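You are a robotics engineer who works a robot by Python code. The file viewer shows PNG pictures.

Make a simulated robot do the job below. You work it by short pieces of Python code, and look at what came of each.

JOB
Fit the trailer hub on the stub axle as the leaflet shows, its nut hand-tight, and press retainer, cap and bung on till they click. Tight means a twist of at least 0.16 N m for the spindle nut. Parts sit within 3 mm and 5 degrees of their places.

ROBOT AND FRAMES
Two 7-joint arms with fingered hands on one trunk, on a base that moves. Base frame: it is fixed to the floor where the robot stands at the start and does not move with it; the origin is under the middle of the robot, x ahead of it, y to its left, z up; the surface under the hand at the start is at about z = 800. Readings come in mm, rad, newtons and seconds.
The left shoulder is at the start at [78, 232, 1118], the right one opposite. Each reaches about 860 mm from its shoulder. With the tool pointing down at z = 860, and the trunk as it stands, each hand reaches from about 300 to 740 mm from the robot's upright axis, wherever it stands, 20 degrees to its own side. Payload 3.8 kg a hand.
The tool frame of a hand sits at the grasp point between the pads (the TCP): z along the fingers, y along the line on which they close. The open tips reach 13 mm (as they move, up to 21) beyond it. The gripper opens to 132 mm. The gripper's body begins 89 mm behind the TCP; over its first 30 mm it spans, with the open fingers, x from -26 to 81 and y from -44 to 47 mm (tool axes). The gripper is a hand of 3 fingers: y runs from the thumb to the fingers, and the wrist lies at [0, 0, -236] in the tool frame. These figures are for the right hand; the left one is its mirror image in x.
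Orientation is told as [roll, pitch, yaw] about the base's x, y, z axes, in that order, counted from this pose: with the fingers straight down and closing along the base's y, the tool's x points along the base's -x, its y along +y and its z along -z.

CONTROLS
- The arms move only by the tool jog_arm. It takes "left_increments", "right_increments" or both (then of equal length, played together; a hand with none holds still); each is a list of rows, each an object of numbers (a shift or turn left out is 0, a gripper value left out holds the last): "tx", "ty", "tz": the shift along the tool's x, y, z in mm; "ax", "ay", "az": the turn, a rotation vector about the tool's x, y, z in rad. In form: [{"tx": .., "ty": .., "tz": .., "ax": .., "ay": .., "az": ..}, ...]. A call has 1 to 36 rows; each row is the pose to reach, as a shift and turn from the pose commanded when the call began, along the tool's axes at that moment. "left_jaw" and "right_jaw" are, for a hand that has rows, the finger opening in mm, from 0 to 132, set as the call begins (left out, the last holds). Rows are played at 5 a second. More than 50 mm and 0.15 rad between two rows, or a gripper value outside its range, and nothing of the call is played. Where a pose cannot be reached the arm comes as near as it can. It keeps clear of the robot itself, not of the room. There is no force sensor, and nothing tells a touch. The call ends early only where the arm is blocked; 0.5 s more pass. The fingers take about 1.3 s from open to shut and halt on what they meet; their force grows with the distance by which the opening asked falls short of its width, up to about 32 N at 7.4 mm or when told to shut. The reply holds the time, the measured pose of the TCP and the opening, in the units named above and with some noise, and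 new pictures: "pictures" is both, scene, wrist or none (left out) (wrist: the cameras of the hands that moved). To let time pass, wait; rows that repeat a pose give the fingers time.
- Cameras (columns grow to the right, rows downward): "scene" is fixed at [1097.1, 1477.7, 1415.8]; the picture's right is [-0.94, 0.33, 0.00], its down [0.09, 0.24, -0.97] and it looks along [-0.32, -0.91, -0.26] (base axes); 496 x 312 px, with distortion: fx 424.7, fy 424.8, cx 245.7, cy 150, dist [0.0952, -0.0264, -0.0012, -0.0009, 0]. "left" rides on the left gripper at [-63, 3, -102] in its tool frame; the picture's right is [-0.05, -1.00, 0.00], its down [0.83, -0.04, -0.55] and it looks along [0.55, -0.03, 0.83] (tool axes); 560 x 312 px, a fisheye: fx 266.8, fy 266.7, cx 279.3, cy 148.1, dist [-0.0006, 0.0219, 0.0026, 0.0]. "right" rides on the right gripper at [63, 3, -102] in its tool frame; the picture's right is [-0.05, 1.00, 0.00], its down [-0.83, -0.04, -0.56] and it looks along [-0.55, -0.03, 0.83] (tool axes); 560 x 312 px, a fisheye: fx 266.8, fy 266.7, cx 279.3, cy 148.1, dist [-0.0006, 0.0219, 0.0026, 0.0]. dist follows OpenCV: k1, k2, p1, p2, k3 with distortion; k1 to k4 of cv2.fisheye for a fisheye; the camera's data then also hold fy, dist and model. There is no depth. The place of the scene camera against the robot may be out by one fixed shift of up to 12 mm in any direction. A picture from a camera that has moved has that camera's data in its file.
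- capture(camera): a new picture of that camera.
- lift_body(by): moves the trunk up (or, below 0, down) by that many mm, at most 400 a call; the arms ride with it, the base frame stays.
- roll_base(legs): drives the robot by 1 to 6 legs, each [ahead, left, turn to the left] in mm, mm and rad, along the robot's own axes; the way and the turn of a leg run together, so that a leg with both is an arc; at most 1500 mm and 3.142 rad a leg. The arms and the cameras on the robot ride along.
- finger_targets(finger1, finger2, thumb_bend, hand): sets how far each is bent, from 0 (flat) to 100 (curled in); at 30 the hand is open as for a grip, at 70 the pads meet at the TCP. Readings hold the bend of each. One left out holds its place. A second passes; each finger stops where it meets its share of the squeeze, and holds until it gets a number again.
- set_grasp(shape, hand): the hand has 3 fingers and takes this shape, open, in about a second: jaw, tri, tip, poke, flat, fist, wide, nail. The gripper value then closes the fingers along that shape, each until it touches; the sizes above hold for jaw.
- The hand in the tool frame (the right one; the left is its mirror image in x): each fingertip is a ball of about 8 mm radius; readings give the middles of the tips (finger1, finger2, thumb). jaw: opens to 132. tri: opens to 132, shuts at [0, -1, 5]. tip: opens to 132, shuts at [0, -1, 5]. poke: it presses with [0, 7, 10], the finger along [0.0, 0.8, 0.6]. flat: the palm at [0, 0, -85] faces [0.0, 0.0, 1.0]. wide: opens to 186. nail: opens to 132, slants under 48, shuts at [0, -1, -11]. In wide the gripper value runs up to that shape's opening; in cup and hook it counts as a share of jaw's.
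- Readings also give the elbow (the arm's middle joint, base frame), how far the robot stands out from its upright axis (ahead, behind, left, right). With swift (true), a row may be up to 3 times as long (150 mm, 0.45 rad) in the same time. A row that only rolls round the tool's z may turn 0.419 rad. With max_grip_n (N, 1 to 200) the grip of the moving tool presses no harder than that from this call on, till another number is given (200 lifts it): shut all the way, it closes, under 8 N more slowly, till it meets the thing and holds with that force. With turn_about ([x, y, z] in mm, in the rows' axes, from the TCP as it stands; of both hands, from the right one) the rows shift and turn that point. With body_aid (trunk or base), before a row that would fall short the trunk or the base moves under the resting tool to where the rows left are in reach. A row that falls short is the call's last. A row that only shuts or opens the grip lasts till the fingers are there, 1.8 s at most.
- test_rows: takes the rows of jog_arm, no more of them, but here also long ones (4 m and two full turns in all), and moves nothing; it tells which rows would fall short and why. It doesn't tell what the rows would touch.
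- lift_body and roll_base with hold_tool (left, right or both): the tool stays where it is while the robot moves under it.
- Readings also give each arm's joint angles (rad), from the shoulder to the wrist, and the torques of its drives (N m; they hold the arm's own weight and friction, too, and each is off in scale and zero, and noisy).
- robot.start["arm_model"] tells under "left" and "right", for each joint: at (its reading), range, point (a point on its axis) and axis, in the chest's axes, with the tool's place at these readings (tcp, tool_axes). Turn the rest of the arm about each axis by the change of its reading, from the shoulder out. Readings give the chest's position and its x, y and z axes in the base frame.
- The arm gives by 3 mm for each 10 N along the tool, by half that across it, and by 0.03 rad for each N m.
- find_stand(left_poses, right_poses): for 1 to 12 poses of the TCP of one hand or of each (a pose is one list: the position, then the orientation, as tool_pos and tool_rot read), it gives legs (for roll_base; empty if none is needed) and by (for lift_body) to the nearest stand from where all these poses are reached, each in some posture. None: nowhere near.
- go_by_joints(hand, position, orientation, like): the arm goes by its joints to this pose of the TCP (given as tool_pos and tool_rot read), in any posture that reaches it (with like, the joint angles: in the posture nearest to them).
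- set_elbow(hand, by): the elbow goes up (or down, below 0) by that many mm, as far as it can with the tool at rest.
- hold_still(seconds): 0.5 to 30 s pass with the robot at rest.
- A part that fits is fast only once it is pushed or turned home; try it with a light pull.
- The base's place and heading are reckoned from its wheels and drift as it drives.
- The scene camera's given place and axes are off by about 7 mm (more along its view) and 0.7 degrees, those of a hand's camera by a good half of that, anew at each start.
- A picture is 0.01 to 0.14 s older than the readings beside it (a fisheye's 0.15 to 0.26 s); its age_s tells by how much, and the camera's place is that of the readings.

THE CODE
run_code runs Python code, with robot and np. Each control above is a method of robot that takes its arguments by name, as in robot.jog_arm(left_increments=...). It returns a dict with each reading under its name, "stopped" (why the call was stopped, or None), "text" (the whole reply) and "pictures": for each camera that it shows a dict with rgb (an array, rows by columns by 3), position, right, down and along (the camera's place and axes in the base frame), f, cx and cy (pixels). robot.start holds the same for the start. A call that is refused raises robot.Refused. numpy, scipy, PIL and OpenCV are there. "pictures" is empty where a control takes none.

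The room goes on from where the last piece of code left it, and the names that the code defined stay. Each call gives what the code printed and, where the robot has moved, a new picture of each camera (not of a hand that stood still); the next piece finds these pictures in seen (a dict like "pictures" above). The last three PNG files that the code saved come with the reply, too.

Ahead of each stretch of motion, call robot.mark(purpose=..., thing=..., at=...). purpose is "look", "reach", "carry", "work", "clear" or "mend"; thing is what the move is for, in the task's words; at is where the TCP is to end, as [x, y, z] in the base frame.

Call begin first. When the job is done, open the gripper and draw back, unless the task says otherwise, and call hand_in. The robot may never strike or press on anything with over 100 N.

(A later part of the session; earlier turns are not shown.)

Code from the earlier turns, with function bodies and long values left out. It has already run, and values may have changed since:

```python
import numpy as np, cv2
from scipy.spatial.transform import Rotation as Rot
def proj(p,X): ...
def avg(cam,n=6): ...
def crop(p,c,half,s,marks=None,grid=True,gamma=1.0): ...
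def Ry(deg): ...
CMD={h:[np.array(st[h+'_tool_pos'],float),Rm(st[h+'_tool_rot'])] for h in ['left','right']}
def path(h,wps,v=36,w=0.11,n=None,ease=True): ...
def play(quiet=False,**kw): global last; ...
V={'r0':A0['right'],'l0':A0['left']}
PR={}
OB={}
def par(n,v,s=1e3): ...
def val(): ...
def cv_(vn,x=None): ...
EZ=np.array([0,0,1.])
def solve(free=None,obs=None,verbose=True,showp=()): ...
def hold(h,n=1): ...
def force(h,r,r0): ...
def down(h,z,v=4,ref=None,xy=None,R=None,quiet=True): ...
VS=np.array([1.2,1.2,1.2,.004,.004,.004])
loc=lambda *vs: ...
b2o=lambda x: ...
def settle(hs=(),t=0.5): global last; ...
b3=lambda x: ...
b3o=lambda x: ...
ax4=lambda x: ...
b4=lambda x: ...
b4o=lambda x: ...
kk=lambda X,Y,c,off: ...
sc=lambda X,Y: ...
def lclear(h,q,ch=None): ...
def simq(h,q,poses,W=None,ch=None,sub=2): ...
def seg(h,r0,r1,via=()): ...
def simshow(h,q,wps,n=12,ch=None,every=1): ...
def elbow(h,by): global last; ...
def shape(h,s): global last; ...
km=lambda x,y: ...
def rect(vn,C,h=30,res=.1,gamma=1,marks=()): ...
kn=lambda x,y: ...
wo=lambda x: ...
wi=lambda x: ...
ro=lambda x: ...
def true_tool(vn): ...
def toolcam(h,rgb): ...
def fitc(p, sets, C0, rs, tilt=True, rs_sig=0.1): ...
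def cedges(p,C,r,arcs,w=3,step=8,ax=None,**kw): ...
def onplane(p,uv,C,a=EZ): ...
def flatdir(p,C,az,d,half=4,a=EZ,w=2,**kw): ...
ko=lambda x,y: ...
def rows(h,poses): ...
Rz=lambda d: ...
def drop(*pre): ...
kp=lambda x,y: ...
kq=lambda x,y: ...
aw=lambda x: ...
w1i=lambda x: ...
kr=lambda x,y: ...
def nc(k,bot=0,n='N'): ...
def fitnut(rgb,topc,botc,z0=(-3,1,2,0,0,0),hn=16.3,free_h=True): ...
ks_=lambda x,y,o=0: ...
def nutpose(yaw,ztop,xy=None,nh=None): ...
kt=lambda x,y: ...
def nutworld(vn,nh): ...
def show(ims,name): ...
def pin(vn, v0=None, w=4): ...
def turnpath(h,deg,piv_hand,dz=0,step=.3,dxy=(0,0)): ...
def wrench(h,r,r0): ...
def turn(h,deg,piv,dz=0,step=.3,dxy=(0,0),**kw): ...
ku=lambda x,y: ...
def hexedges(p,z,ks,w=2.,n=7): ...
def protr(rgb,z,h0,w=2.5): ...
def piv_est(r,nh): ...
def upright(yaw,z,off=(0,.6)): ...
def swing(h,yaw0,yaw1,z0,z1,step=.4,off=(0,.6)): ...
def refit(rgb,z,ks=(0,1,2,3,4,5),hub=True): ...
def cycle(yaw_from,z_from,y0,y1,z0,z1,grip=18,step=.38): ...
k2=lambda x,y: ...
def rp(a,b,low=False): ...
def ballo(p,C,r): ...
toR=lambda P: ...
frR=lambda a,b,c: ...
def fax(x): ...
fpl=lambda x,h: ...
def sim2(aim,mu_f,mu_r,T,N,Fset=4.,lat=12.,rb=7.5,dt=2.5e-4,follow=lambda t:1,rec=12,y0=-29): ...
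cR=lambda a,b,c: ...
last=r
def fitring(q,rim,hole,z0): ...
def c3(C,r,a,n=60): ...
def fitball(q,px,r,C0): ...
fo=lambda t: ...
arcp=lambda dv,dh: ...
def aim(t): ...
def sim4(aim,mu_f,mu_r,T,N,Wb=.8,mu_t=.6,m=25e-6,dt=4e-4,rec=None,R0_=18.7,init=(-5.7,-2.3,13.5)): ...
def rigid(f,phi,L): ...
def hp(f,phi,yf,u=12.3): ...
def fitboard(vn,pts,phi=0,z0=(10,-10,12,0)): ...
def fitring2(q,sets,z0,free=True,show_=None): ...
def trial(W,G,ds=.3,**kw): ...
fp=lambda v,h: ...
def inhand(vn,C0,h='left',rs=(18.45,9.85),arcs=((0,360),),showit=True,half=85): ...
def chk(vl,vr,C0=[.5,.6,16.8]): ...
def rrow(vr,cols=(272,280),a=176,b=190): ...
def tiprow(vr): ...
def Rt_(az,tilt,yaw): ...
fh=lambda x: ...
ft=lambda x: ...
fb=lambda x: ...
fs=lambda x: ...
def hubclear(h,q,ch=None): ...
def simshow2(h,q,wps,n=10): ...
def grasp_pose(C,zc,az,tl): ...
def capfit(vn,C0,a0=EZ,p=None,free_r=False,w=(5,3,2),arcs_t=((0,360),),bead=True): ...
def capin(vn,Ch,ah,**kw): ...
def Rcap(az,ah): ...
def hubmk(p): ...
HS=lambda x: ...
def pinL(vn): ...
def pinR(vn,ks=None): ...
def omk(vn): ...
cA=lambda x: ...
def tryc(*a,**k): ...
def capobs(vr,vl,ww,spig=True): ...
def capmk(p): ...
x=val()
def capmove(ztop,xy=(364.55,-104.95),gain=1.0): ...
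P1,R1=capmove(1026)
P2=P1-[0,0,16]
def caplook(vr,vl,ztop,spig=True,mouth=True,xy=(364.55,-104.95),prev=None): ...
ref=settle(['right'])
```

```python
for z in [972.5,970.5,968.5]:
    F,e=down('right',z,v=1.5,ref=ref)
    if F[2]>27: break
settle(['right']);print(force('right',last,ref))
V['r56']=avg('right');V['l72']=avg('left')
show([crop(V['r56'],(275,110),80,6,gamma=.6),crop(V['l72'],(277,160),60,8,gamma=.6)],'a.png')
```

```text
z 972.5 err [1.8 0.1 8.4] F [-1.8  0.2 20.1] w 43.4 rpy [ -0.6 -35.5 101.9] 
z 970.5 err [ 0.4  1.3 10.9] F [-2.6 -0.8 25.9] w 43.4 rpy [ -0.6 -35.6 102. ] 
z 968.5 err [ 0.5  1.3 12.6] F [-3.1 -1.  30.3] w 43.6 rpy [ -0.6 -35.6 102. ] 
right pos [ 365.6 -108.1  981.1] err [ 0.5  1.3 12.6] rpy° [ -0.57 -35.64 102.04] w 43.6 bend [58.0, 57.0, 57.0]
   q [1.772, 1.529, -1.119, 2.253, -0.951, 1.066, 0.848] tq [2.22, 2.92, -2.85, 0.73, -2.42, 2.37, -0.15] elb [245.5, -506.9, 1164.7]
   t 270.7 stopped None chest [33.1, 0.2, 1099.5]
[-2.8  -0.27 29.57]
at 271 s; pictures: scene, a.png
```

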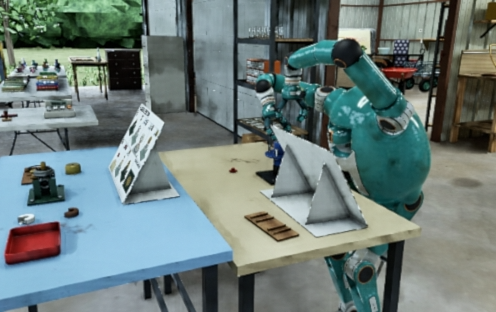

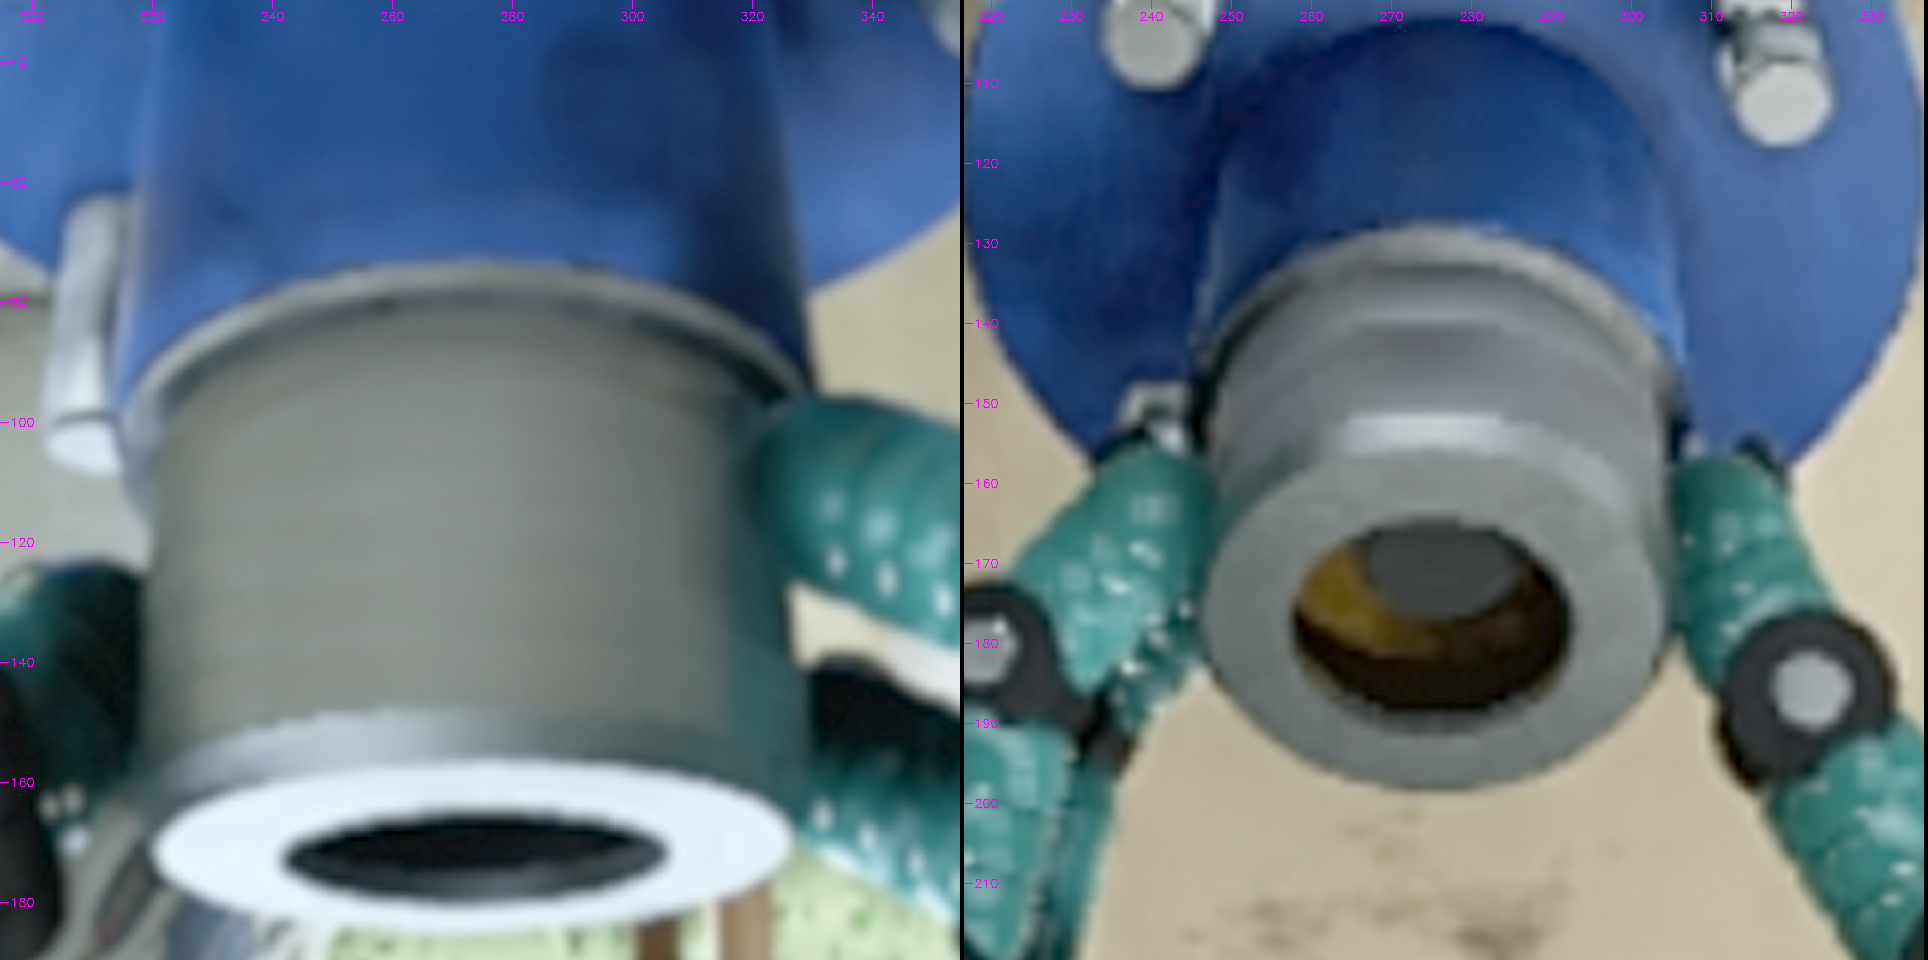

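```python
robot.mark(purpose='work',thing='cap',at=[365.1,-109.4,987.0])
F,e=down('right',981.0,v=4,ref=ref)
r=play(right=hold('right',3),right_jaw=0,max_grip_n=5)
ref2=settle(['right'])
V['l73']=avg('left',4);V['r57']=avg('right',4)
F,e=down('right',984.5,v=1.2,ref=ref)
F,e=down('right',987.5,v=1.2,ref=ref)
settle(['right']);print(force('right',last,ref))
V['r58']=avg('right');V['l74']=avg('left')
show([crop(V['r57'],(275,110),80,4,gamma=.6),crop(V['r58'],(275,110),80,4,gamma=.6),crop(V['l74'],(277,160),60,5,gamma=.6)],'a.png')
```

```text
z 981.0 err [0.  0.7 1.1] F [ 0.8  2.7 -0.3] w 43.4 rpy [ -0.2 -35.1 102. ] 
right pos [ 364.9 -109.1  982.5] err [-0.2  0.3  1.5] rpy° [ -0.4  -35.07 102.04] w 43.5 bend [57.0, 57.0, 57.0]
   q [1.78, 1.527, -1.114, 2.255, -0.953, 1.08, 0.86] tq [9.58, 3.96, 4.91, -1.13, 0.1, 0.03, -0.03] elb [246.7, -505.5, 1167.9]
   t 272.9 stopped None chest [34.1, -0.5, 1099.7]
right pos [ 364.8 -109.   982.3] err [-0.3  0.4  1.3] rpy° [ -0.4  -35.07 102.04] w 44.4 bend [57.0, 57.0, 57.0]
   q [1.78, 1.525, -1.114, 2.255, -0.953, 1.08, 0.86] tq [9.57, 4.4, 5.03, -1.1, 0.09, -0.03, -0.06] elb [246.7, -505.5, 1167.9]
   t 273.4 stopped None chest [34.1, -0.4, 1099.6]
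z 984.5 err [ 0.7  0.  -0.9] F [ 1.3 -0.5 -4.1] w 43.7 rpy [ -0.4 -35.  102. ] 
z 987.5 err [-0.3 -0.6 -1.2] F [-0.3 -0.5 -6.8] w 43.5 rpy [ -0.4 -35.  102. ] 
right pos [ 364.9 -110.   986.5] err [-0.2 -0.6 -1. ] rpy° [ -0.4  -35.01 102.04] w 43.5 bend [57.0, 57.0, 57.0]
   q [1.787, 1.525, -1.107, 2.253, -0.948, 1.087, 0.867] tq [12.22, 4.75, 7.71, -1.86, 0.88, -1.18, -0.02] elb [246.5, -503.6, 1168.5]
   t 275.7 stopped None chest [34.4, -0.7, 1099.6]
[-0.41 -1.05 -5.66]
at 276 s; pictures: scene, right, a.png
```

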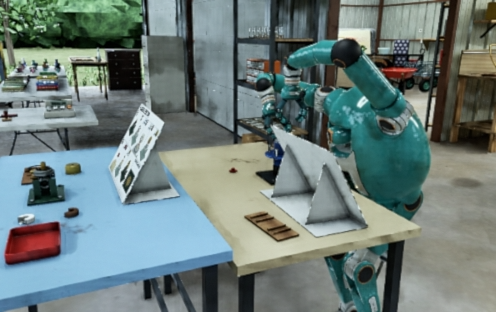

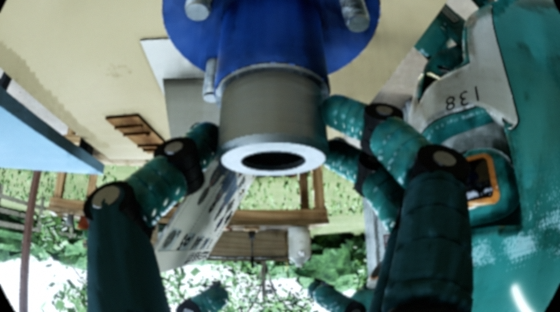

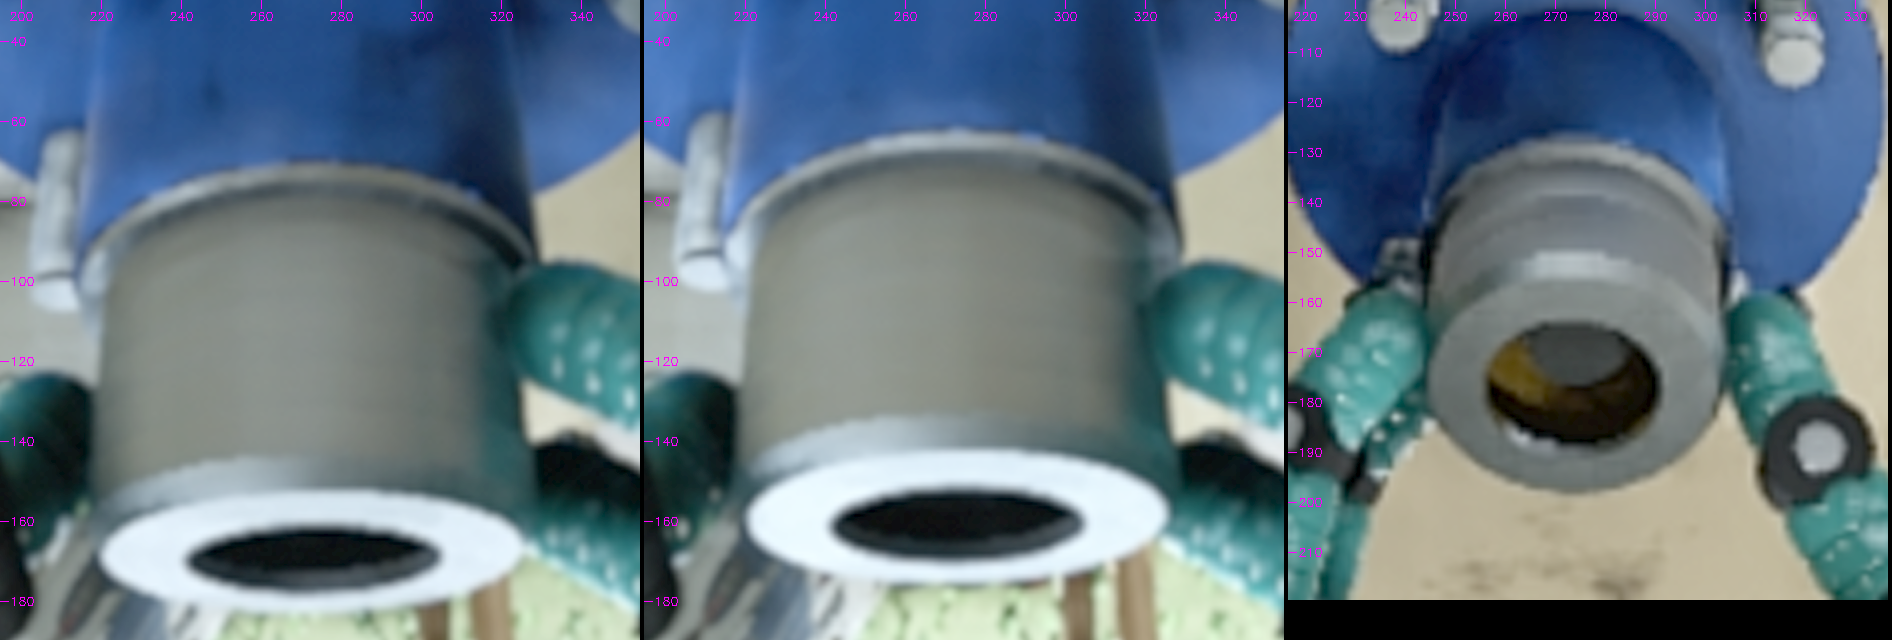

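```python
B=np.array(val()['bung']);out=[]
for vn,p in V.items():
    if vn=='v' or vn[0] not in 'lrs': continue
    try:
        d=B-np.array(p['position']);
        if d@np.array(p['along'])<=0: continue
        uv=proj(p,B)[0];H,W=p['rgb'].shape[:2]
        if 10<uv[0]<W-10 and 10<uv[1]<H-10:
            pa=p['rgb'][int(uv[1])-8:int(uv[1])+9,int(uv[0])-8:int(uv[0])+9].astype(int)
            red=((pa[...,0]-pa[...,1]>60)).sum()
            if red>15: out.append((np.linalg.norm(d),vn,uv,red,np.degrees(np.arcsin(-d[2]/np.linalg.norm(d)))))
    except Exception as e: pass
out.sort(key=lambda t:t[0])
for o in out[:25]: print(round(o[0]),o[1],o[2].round(),o[3],round(o[4]))
sel=out[:4]+sorted(out,key=lambda t:t[4])[:2]
show([crop(V[o[1]],o[2],20,8,gamma=.8) for o in sel],'a.png')
```

```text
331 l20 [88. 31.] 199 51
338 l19 [94. 29.] 206 52
345 l18 [97. 29.] 211 52
355 l17 [103.  26.] 220 54
357 l34 [106.  92.] 221 49
358 l33 [107.  93.] 213 49
359 l36 [105.  91.] 214 49
359 l32 [109.  92.] 219 49
360 l35 [106. 100.] 218 48
363 l37 [121. 122.] 222 47
364 l30 [119. 116.] 227 48
366 l29 [122. 118.] 161 48
366 l21 [111.  24.] 221 55
387 l31 [223. 195.] 199 45
390 l27 [277. 208.] 203 44
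405 l26 [280. 200.] 219 46
412 l25 [276. 195.] 220 48
481 l74 [360. 176.] 62 47
481 l73 [360. 176.] 60 47
482 l71 [361. 176.] 65 47
482 l72 [361. 177.] 65 47
482 l67 [361. 176.] 49 47
482 l68 [361. 176.] 54 47
482 l69 [361. 176.] 53 47
482 l70 [361. 176.] 53 47
at 276 s; pictures: a.png
```

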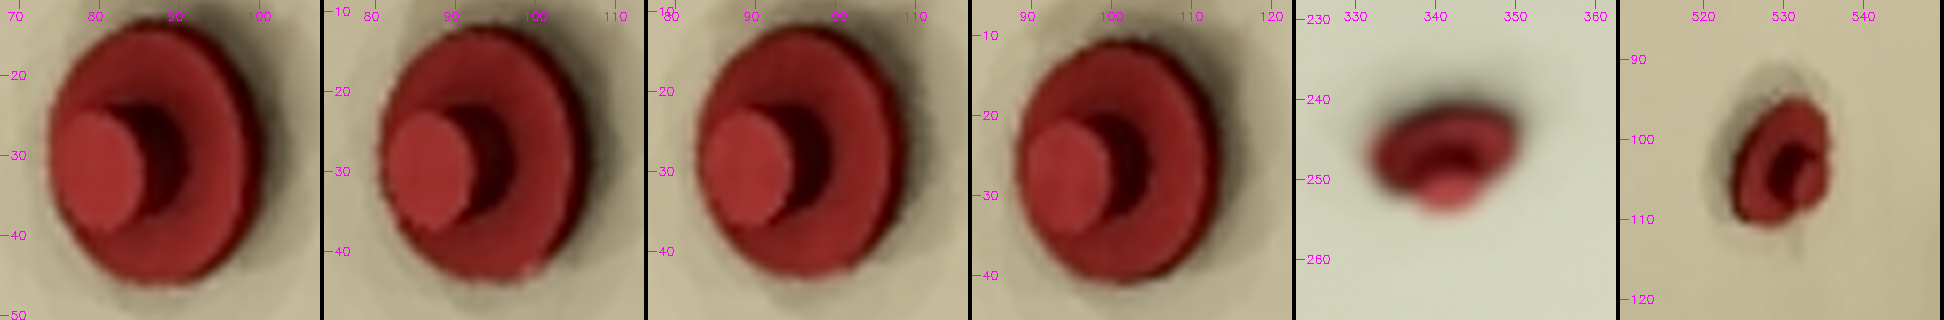

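```python
print([(o[1],round(o[0]),round(o[4])) for o in out])
par('bF',np.array([532.7,-238.7,809.3]),10);par('b_rf',18.,3);par('b_rk',8.,3);par('b_hk',12.,5)
vs=['l20','l17','l34','l37','l31','l27','l25']
for vn in vs:
    if 'v_'+vn not in PR: par('v_'+vn,np.zeros(6),VS.copy())
def bmk(p):
    x=val();return [(proj(p,c3(x['bF'],x['b_rf'],EZ)),(0,255,0)),(proj(p,c3(x['bF']+[0,0,x['b_hk']],x['b_rk'],EZ)),(0,255,255))]
show([crop(cv_(vn),proj(cv_(vn),B)[0],20,7,bmk(cv_(vn)),gamma=.8) for vn in vs],'a.png')
```

```text
[('l20', 331, 51), ('l19', 338, 52), ('l18', 345, 52), ('l17', 355, 54), ('l34', 357, 49), ('l33', 358, 49), ('l36', 359, 49), ('l32', 359, 49), ('l35', 360, 48), ('l37', 363, 47), ('l30', 364, 48), ('l29', 366, 48), ('l21', 366, 55), ('l31', 387, 45), ('l27', 390, 44), ('l26', 405, 46), ('l25', 412, 48), ('l74', 481, 47), ('l73', 481, 47), ('l71', 482, 47), ('l72', 482, 47), ('l67', 482, 47), ('l68', 482, 47), ('l69', 482, 47), ('l70', 482, 47), ('r1', 514, 33), ('r0', 609, 62), ('l11', 661, 35)]
at 276 s; pictures: a.png
```

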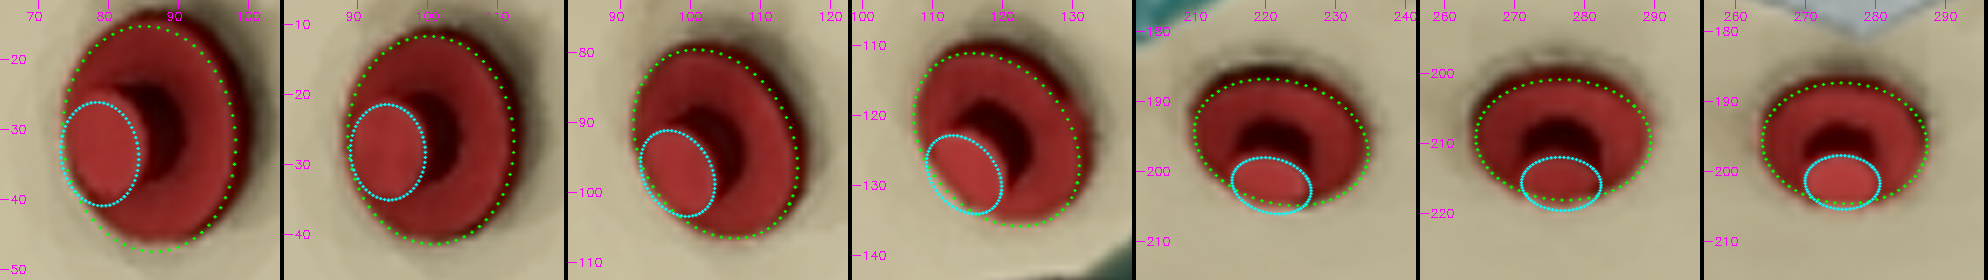

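```python
print(last['text'][-1500:])
q=np.array(last['right_joint angles']);ql=np.array(last['left_joint angles'])
Pr,Rr=CMD['right']
w1=(Pr-Rr[:,2]*38+[0,0,8],Rt_(102,30,101))
for yw in [93,75]:
    print('yaw',yw)
    wps=[w1,((440,-190,1010),Rt_(102,15,(102+yw)/2)),((520,-235,910),Rt_(102,3,yw)),((532,-239,850),Ry(yw)),((532,-239,821),Ry(yw))]
    q2=simshow2('right',q,wps,6)
    CMD['right']=[np.array([532,-239,821.]),Ry(yw)]
    simshow2('right',q2,[((528,-236,880),None),((450,-175,1020),Ry((yw+93)/2)),((380,-118,1040),Ry(93)),((365.5,-105.5,1030),Ry(93)),((365.5,-105.5,1005),Ry(93))],6)
    CMD['right']=[Pr,Rr]
print('left');simshow2('left',ql,[((360,25,1080),Ry(95))],3)
```

```text
clock: 275.7
left_tool_pos: [356.8, -30.3, 1059.9]
left_tool_rot: [0.002, 0.002, 1.662]
left_width: 54.2
left_shape: nail
left_bend: [55.0, 55.0, 42.0]
left_fingertips: [[-11.8, 35.8, -5.2], [12.5, 36.7, -5.1], [0.1, -35.8, -6.7]]
left_joint angles: [2.7, 0.761, -1.646, 1.841, -0.855, 1.367, 1.59]
left_joint torques: [11.89, 3.26, 3.95, -2.79, -0.03, 0.02, -0.04]
left_elbow: [313.6, 261.1, 1338.5]
right_tool_pos: [364.9, -110.0, 986.5]
right_tool_rot: [-0.007, -0.611, 1.781]
right_width: 43.5
right_shape: jaw
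right_bend: [57.0, 57.0, 57.0]
right_fingertips: [[12.0, 29.8, 4.6], [-12.4, 30.5, 5.5], [-0.3, -30.5, 4.8]]
right_joint angles: [1.787, 1.525, -1.107, 2.253, -0.948, 1.087, 0.867]
right_joint torques: [12.22, 4.75, 7.71, -1.86, 0.88, -1.18, -0.02]
right_elbow: [246.5, -503.6, 1168.5]
trunk travel left (down, up): [-400.0, 82.0]
robot x, y, heading: [-1.5, 0.0, 0.004]
stands out: [446.0, 280.0, 322.0, 570.0]
chest position: [34.4, -0.7, 1099.6]
chest axes: [[0.9138, 0.0001, -0.4061], [0.0, 1.0, 0.0002], [0.4061, -0.0002, 0.9138]]
yaw 93
   [ 375. -140. 1026.] [ 1.91  1.53 -1.08  2.17 -0.91  1.31  0.93] elb [ 247. -501. 1189.] wr [ 397. -247. 1236.] leaf 229 hub 152 marg 0.34 err 0.0
   [ 427. -181. 1015.] [ 1.95  1.47 -1.14  2.   -1.04  1.48  0.89] elb [ 266. -488. 1189.] wr [ 441. -252. 1240.] leaf 241 hub 176 marg 0.51 err 0.0
   [ 470. -209.  988.] [ 1.94  1.4  -1.2   1.88 -1.17  1.54  0.85] elb [ 284. -477. 1181.] wr [ 479. -254. 1220.] leaf 253 hub 192 marg 0.46 err 0.0
   [ 508. -230.  938.] [ 1.89  1.33 -1.28  1.78 -1.31  1.52  0.82] elb [ 302. -465. 1164.] wr [ 512. -253. 1173.] leaf 270 hub 204 marg 0.49 err 0.0
   [ 528. -238.  882.] [ 1.83  1.25 -1.34  1.72 -1.44  1.46  0.83] elb [ 317. -454. 1142.] wr [ 529. -244. 1118.] leaf 275 hub 212 marg 0.54 err 0.0
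   [ 532. -239.  821.] [ 1.74  1.2  -1.4   1.7  -1.54  1.37  0.84] elb [ 326. -447. 1116.] wr [ 532. -239. 1057.] leaf 273 hub 214 marg 0.64 err 0.0
   [ 528. -236.  882.] [ 1.84  1.24 -1.35  1.73 -1.46  1.48  0.85] elb [ 321. -450. 1143.] wr [ 528. -236. 1119.] leaf 269 hub 209 marg 0.53 err 0.0
   [ 510. -222.  942.] [ 1.94  1.27 -1.3   1.79 -1.38  1.58  0.91] elb [ 316. -450. 1169.] wr [ 510. -222. 1178.] leaf 252 hub 194 marg 0.42 err 0.0
   [ 477. -196.  996.] [ 2.04  1.27 -1.26  1.87 -1.28  1.67  1.03] elb [ 314. -444. 1193.] wr [ 477. -196. 1232.] leaf 224 hub 182 marg 0.34 err 0.0
   [ 440. -167. 1025.] [ 2.12  1.25 -1.22  1.96 -1.2   1.71  1.18] elb [ 316. -434. 1210.] wr [ 440. -167. 1261.] leaf 203 hub 170 marg 0.30 err 0.0
   [ 391. -127. 1039.] [ 2.19  1.19 -1.19  2.08 -1.12  1.69  1.38] elb [ 324. -415. 1226.] wr [ 391. -127. 1276.] leaf 186 hub 158 marg 0.31 err 0.0
   [ 366. -106. 1005.] [ 2.17  1.13 -1.22  2.19 -1.16  1.61  1.51] elb [ 336. -402. 1218.] wr [ 365. -106. 1241.] leaf 170 hub 120 marg 0.33 err 0.0
yaw 75
   [ 375. -141. 1026.] [ 1.92  1.54 -1.08  2.17 -0.91  1.31  0.95] elb [ 246. -502. 1190.] wr [ 397. -248. 1236.] leaf 230 hub 153 marg 0.34 err 0.0
   [ 419. -176. 1017.] [ 1.96  1.48 -1.14  2.03 -1.02  1.46  1.02] elb [ 262. -491. 1191.] wr [ 434. -252. 1240.] leaf 240 hub 172 marg 0.48 err 0.0
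   [ 463. -205.  995.] [ 1.96  1.41 -1.21  1.9  -1.14  1.53  1.05] elb [ 280. -478. 1186.] wr [ 472. -253. 1226.] leaf 251 hub 189 marg 0.48 err 0.0
   [ 504. -228.  943.] [ 1.91  1.34 -1.3   1.79 -1.29  1.51  1.09] elb [ 299. -467. 1169.] wr [ 509. -253. 1178.] leaf 268 hub 202 marg 0.50 err 0.0
   [ 527. -237.  885.] [ 1.85  1.26 -1.37  1.73 -1.42  1.45  1.14] elb [ 317. -454. 1148.] wr [ 529. -244. 1121.] leaf 275 hub 211 marg 0.56 err 0.0
   [ 532. -239.  821.] [ 1.76  1.2  -1.42  1.7  -1.53  1.35  1.15] elb [ 326. -447. 1120.] wr [ 532. -239. 1057.] leaf 273 hub 214 marg 0.65 err 0.0
   [ 528. -236.  882.] [ 1.86  1.24 -1.38  1.73 -1.45  1.46  1.16] elb [ 321. -450. 1147.] wr [ 528. -236. 1119.] leaf 269 hub 209 marg 0.55 err 0.0
   [ 510. -222.  942.] [ 1.96  1.27 -1.33  1.79 -1.37  1.57  1.16] elb [ 315. -449. 1173.] wr [ 510. -222. 1178.] leaf 252 hub 194 marg 0.44 err 0.0
   [ 477. -196.  996.] [ 2.06  1.27 -1.28  1.87 -1.27  1.66  1.23] elb [ 313. -444. 1197.] wr [ 477. -196. 1232.] leaf 224 hub 182 marg 0.35 err 0.0
   [ 440. -167. 1025.] [ 2.13  1.25 -1.24  1.96 -1.19  1.7   1.3 ] elb [ 315. -434. 1213.] wr [ 440. -167. 1261.] leaf 203 hub 170 marg 0.31 err 0.0
   [ 391. -127. 1039.] [ 2.2   1.19 -1.2   2.08 -1.12  1.69  1.4 ] elb [ 324. -415. 1227.] wr [ 391. -127. 1276.] leaf 186 hub 158 marg 0.32 err 0.0
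   [ 366. -106. 1005.] [ 2.17  1.13 -1.22  2.19 -1.16  1.61  1.51] elb [ 336. -402. 1218.] wr [ 365. -106. 1241.] leaf 170 hub 120 marg 0.33 err 0.0
left
   [ 358.  -12. 1067.] [ 2.71  0.82 -1.64  1.88 -0.85  1.38  1.57] elb [ 310.  281. 1339.] wr [ 358.  -12. 1303.] leaf 151 hub 204 marg 0.26 err 0.0
   [ 359.    7. 1073.] [ 2.71  0.88 -1.64  1.91 -0.85  1.41  1.55] elb [ 305.  299. 1340.] wr [ 359.    7. 1310.] leaf 151 hub 219 marg 0.26 err 0.0
   [ 360.   25. 1080.] [ 2.71  0.94 -1.64  1.93 -0.85  1.43  1.53] elb [ 300.  317. 1339.] wr [ 360.   25. 1316.] leaf 153 hub 234 marg 0.25 err 0.0
at 276 s; pictures: none, as the robot has not moved
```

```python
yw=93
robot.mark(purpose='reach',thing='bung',at=[532.5,-239,821])
pr=hold('right',2)+path('right',[w1,((440,-190,1010),Rt_(102,15,97)),((520,-235,915),Rt_(102,3,yw)),((532.5,-239,852),Ry(yw))],v=26,w=.08)
pl=path('left',[((357,25,1080),Ry(95))],n=12)
print(len(pr))
r=play(right=pr,left=pl,right_jaw=62,max_grip_n=20)
settle(['right','left'])
V['r59']=avg('right');V['l75']=avg('left')
for vn in ['r59','l75']: par('v_'+vn,np.zeros(6),VS.copy())
p=cv_('r59')
show([crop(p,proj(p,B)[0],50,9,bmk(p),gamma=.8),crop(V['l75'],(277,190),75,6,gamma=.7)],'a.png')
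```

```text
19
left pos [ 356.6   25.5 1079.9] err [-0.4  0.5 -0.1] rpy° [ 0.11  0.11 95.23] w 54.2 bend [55.0, 55.0, 42.0]
   q [2.653, 0.941, -1.571, 1.944, -0.878, 1.463, 1.573] tq [11.29, 2.08, 3.98, -2.81, -0.05, 0.04, 0.02] elb [309.4, 320.3, 1328.9]
right pos [ 532.4 -238.7  852.4] err [-0.1  0.3  0.4] rpy° [-0.11 -0.06 93.16] w 61.4 bend [52.0, 51.0, 52.0]
   q [1.765, 1.215, -1.344, 1.707, -1.513, 1.435, 0.834] tq [14.78, 5.75, 6.43, -0.2, -0.07, 0.02, 0.02] elb [322.4, -452.8, 1128.0]
   t 279.8 stopped None chest [33.1, -0.2, 1101.1]
right pos [ 532.2 -238.8  852.6] err [-0.3  0.2  0.6] rpy° [-0.23 -0.06 93.16] w 61.4 bend [52.0, 51.0, 52.0]
   q [1.765, 1.215, -1.344, 1.707, -1.513, 1.435, 0.834] tq [15.05, 6.17, 6.55, -0.32, -0.01, 0.07, -0.02] elb [319.7, -448.8, 1127.3]
left pos [ 356.6   25.4 1079.9] err [-0.4  0.4 -0.1] rpy° [ 0.11  0.11 95.23] w 54.2 bend [55.0, 55.0, 42.0]
   q [2.653, 0.941, -1.571, 1.944, -0.876, 1.463, 1.573] tq [11.52, 2.07, 3.9, -2.96, -0.04, 0.04, -0.02] elb [309.4, 320.3, 1328.9]
   t 280.3 stopped None chest [33.1, -0.3, 1101.1]
at 280 s; pictures: scene, right, left, a.png
```

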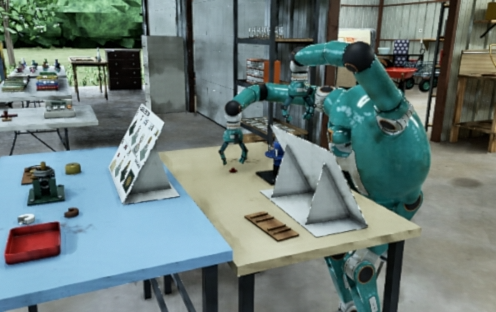

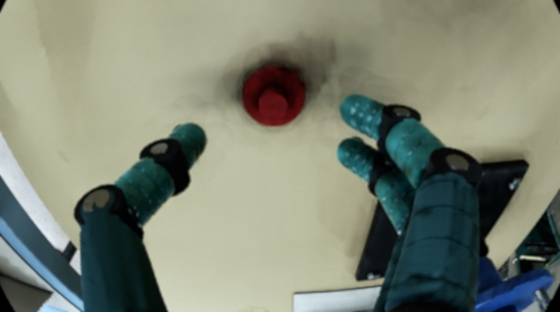

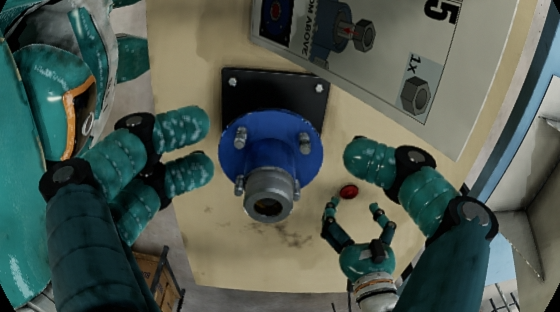

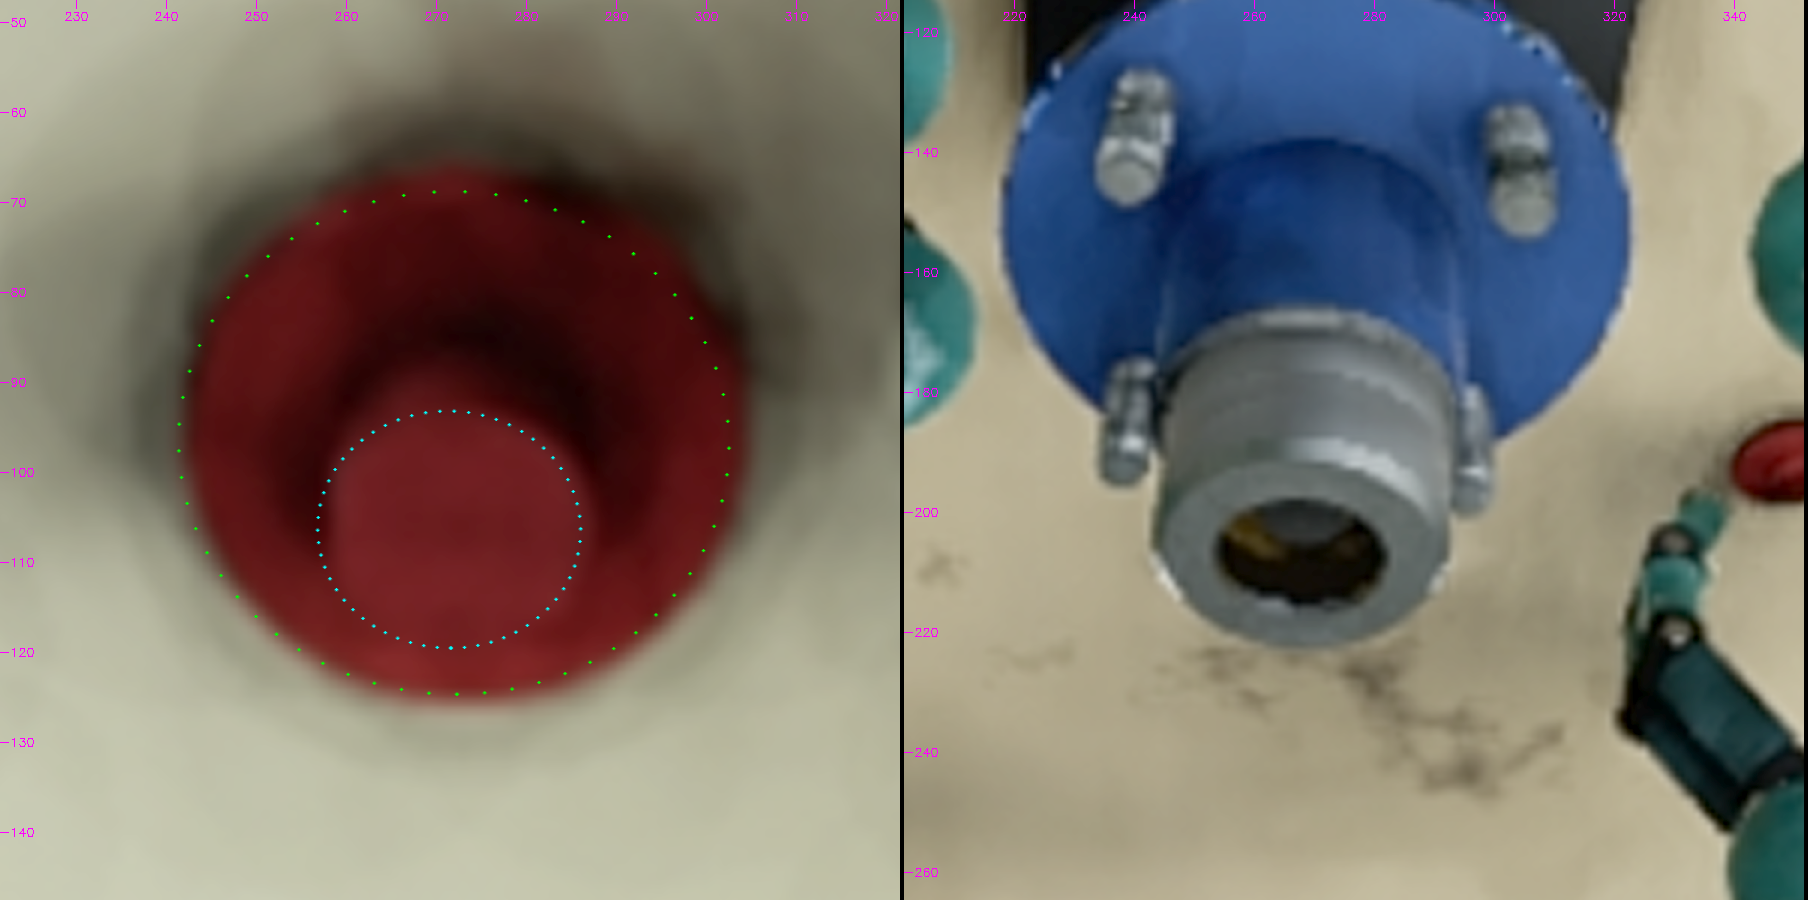

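```python
RC=(1,-.5,-.5)
def bobs(vn,ww,knob=True,near=False):
    tryc('bf',vn,lambda x:(x['bF'],x['b_rf']),[(85,275)],w=ww,s=.35,step=12)
    if knob: tryc('bk',vn,lambda x:(x['bF']+[0,0,x['b_hk']],x['b_rk']),[(-100,100)],w=ww,s=.35,step=16,sign=-1,ch=(1,.5,.5),thr=1.5)
par('b_t',3.,2.)
vs=['r59','l20','l17','l34','l37','l27','l25','l75']
for ww in [3,2,1.5]:
    for vn in vs:
        if vn=='l75': continue
        bobs(vn,ww)
    tryc('bn','r59',lambda x:(x['bF']-[0,0,x['b_t']],x['b_rf']),[(-60,60)],w=ww,s=.5,step=10,ch=RC,thr=1.5)
    o=[k for k in OB if k.split('@')[0] in('bf','bk','bn')]
    solve(['bF','b_rf','b_rk','b_hk','b_t']+['v_'+v for v in vs if v!='l75'],loc(*vs),ww==1.5 and False,['bF','b_rf','b_rk','b_hk','b_t','v_r59'] if ww==1.5 else ())
p=cv_('r59');im=crop(p,proj(p,B)[0],45,10,bmk(p)+omk('r59'),gamma=.5)
show([im]+[crop(cv_(vn),proj(cv_(vn),B)[0],20,12,bmk(cv_(vn)),gamma=.8) for vn in ['l20','l27']],'a.png')
print(true_tool('r59')[0],CMD['right'][0])
```

```text
bF [ 532.25 -239.12  810.47] +- [0.85 0.57 1.27]
b_rf [18.35] +- [0.15]
b_rk [7.8] +- [0.09]
b_hk [10.55] +- [0.29]
b_t [3.67] +- [0.86]
v_r59 [-0.07 -0.04  0.56  0.49 -1.26 -0.8 ] +- [0.85 0.94 0.82 3.61 3.56 3.9 ]
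[ 532.05 -237.05  852.56] [ 532.5 -239.   852. ]
at 280 s; pictures: a.png
```

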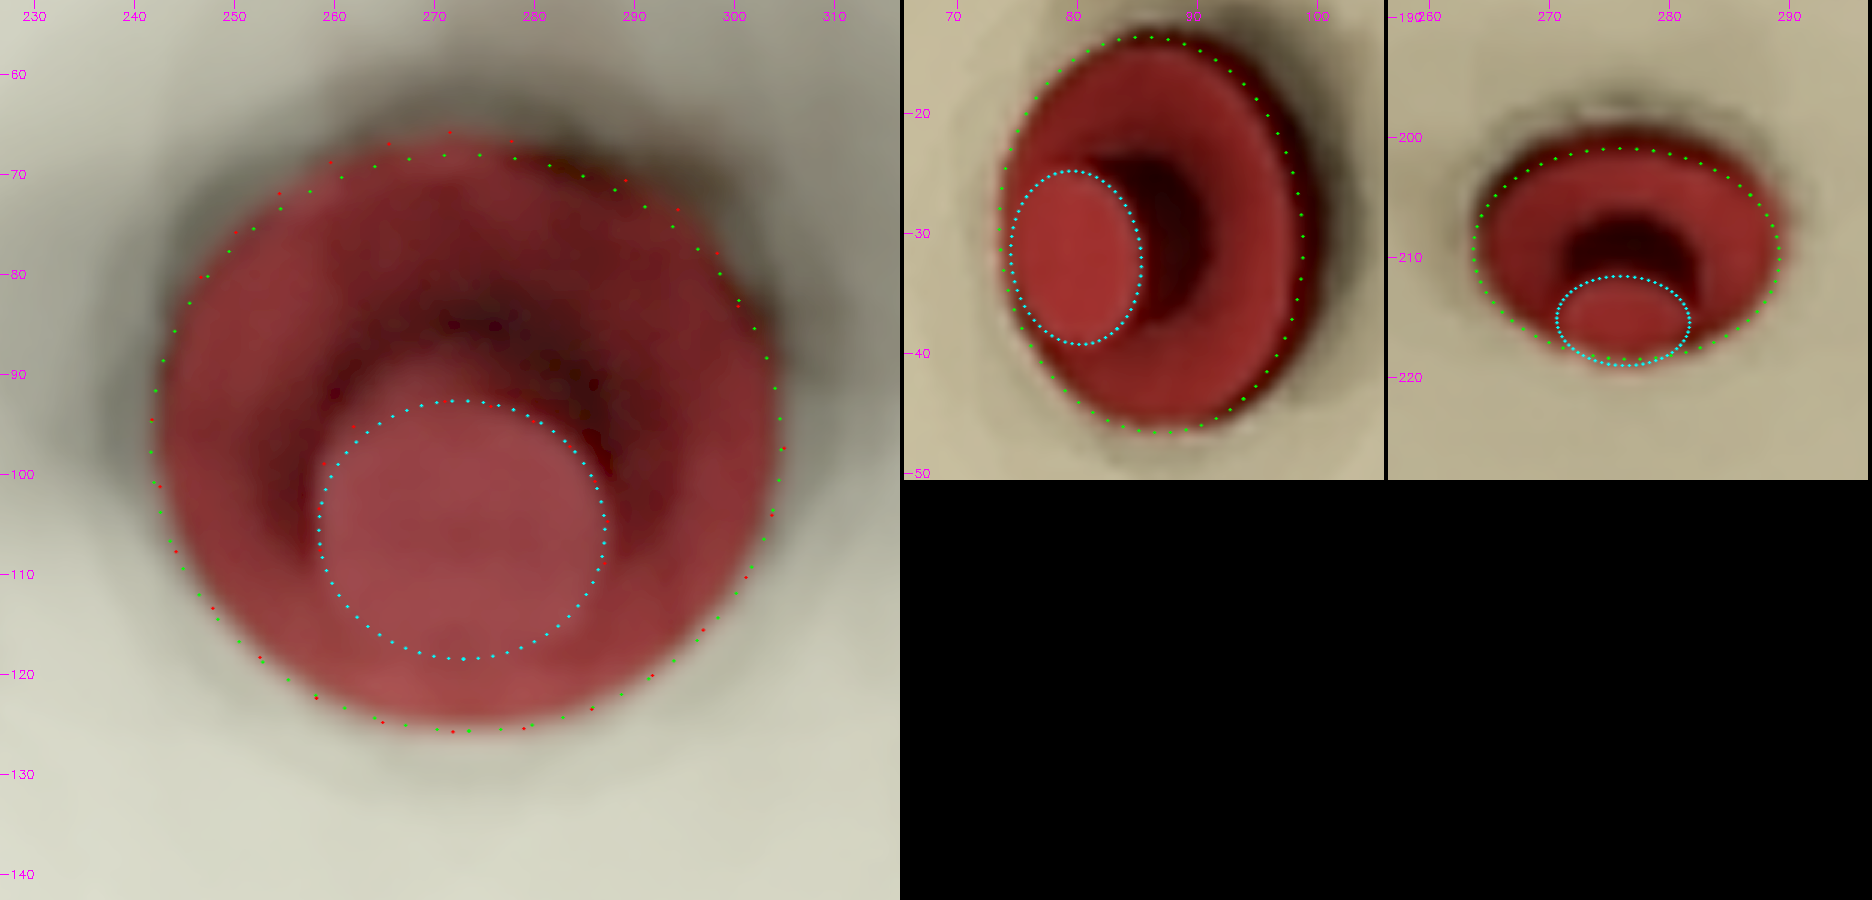

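```python
robot.mark(purpose='reach',thing='bung',at=[536.1,-240.4,822])
r=play(right=path('right',[((536.1,-240.4,842),None),((536.1,-240.4,828),None)],n=8),right_jaw=18)
ref=settle(['right']);print(last['right_fingertips'])
V['r60']=avg('right');par('v_r60',np.zeros(6),VS.copy())
def tipmk(vn,r=None):
    r=r or last;Pt,Rt=true_tool(vn);p=cv_(vn);out=[]
    for t,rb in zip(r['right_fingertips'],[7.2,7.2,8.3]):
        C=Pt+Rt@np.array(t);d=C-p['position'];d/=np.linalg.norm(d);out.append((proj(p,c3(C,rb,d)),(255,255,0)))
    return out
p=cv_('r60');show([crop(p,(275,140),60,8,bmk(p)+tipmk('r60'),gamma=.5),crop(p,(275,140),60,8,gamma=.5)],'a.png');print(true_tool('r60')[0])
```

```text
right pos [ 537.2 -241.6  828.4] err [ 1.1 -1.2  0.4] rpy° [-0.23 -0.06 93.16] w 17.0 bend [65.0, 65.0, 65.0]
   q [1.765, 1.204, -1.395, 1.686, -1.525, 1.381, 0.822] tq [14.61, 5.44, 6.38, -0.57, -0.08, 0.02, -0.05] elb [324.3, -447.1, 1119.1]
   t 282.5 stopped None chest [34.8, 0.1, 1097.9]
right pos [ 537.3 -241.7  828.2] err [ 1.2 -1.3  0.2] rpy° [-0.23 -0.06 93.16] w 17.0 bend [65.0, 65.0, 65.0]
   q [1.765, 1.204, -1.395, 1.686, -1.525, 1.381, 0.822] tq [14.78, 5.54, 6.49, -0.31, -0.03, 0.05, -0.02] elb [324.3, -447.1, 1119.1]
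   t 283.0 stopped None chest [34.9, 0.1, 1097.9]
[[12.4, 16.5, 5.4], [-13.1, 15.7, 6.2], [0.4, -18.5, 4.3]]
[ 536.99 -239.79  828.56]
at 283 s; pictures: scene, right, a.png
```

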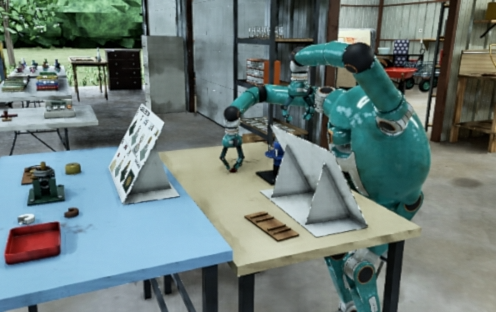

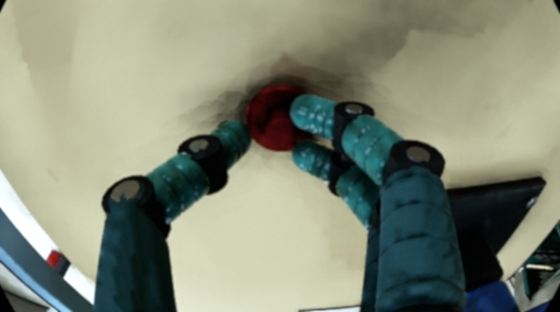

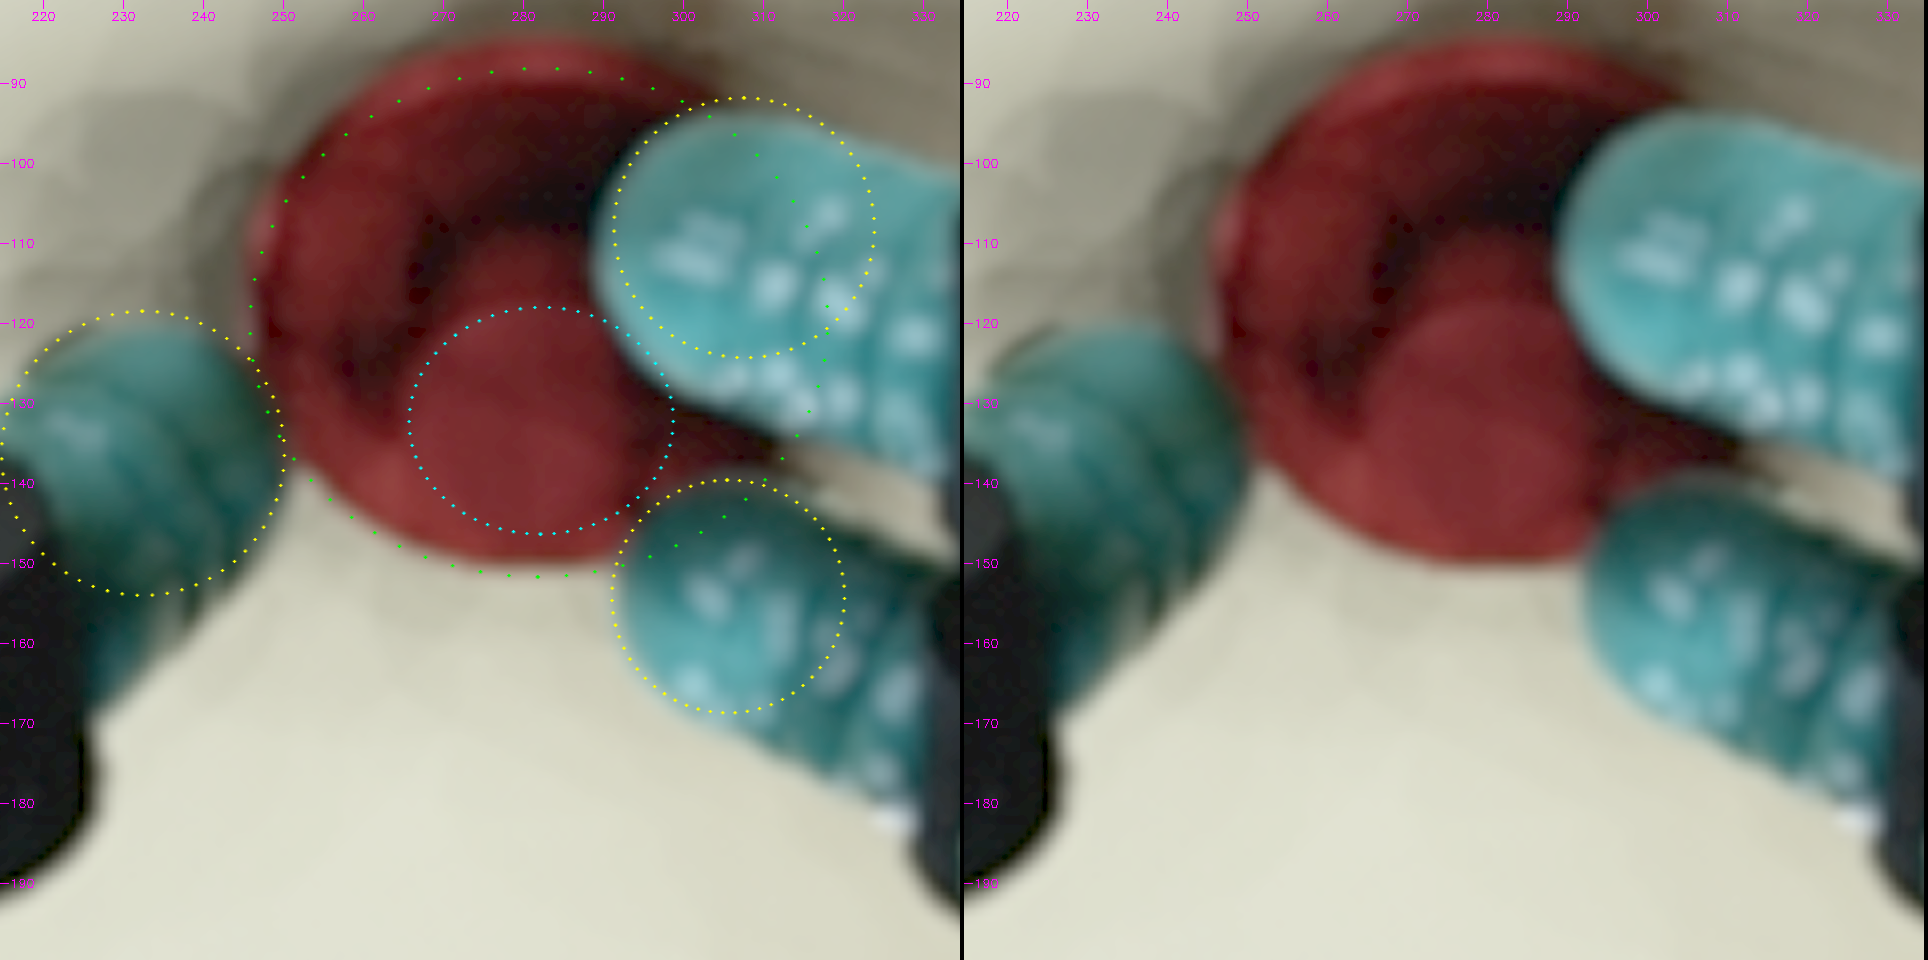

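```python
for ww in [3,2]:
    tryc('bf','r60',lambda x:(x['bF'],x['b_rf']),[(165,235)],w=ww,s=.35,step=8)
    tryc('bn','r60',lambda x:(x['bF']-[0,0,x['b_t']],x['b_rf']),[(-75,30)],w=ww,s=.5,step=10,ch=RC,thr=1.5)
    tryc('bk','r60',lambda x:(x['bF']+[0,0,x['b_hk']],x['b_rk']),[(-90,10)],w=ww,s=.4,step=14,sign=-1,ch=(1,.5,.5),thr=1.)
    solve(['bF','b_rf','b_rk','b_hk','b_t','v_r60']+['v_'+v for v in vs if v!='l75'],loc('r60',*vs),False,['bF','b_rf','b_rk','b_hk','b_t','v_r60'] if ww==2 else ())
Pt,Rt=true_tool('r60');print(Pt,Rt.T@(val()['bF']-Pt))
p=cv_('r60');show([crop(p,(275,130),55,9,bmk(p)+omk('r60'),gamma=.5)],'a.png')
```

```text
bF [ 532.38 -239.21  810.37] +- [0.64 0.46 0.95]
b_rf [18.35] +- [0.14]
b_rk [7.82] +- [0.08]
b_hk [10.51] +- [0.28]
b_t [4.27] +- [0.7]
v_r60 [ 0.26  0.08  0.67  0.37 -0.71 -0.69] +- [0.74 0.79 0.81 3.53 3.72 3.98]
[ 536.82 -239.38  828.03] [-0.43  4.49 17.65]
at 283 s; pictures: a.png
```

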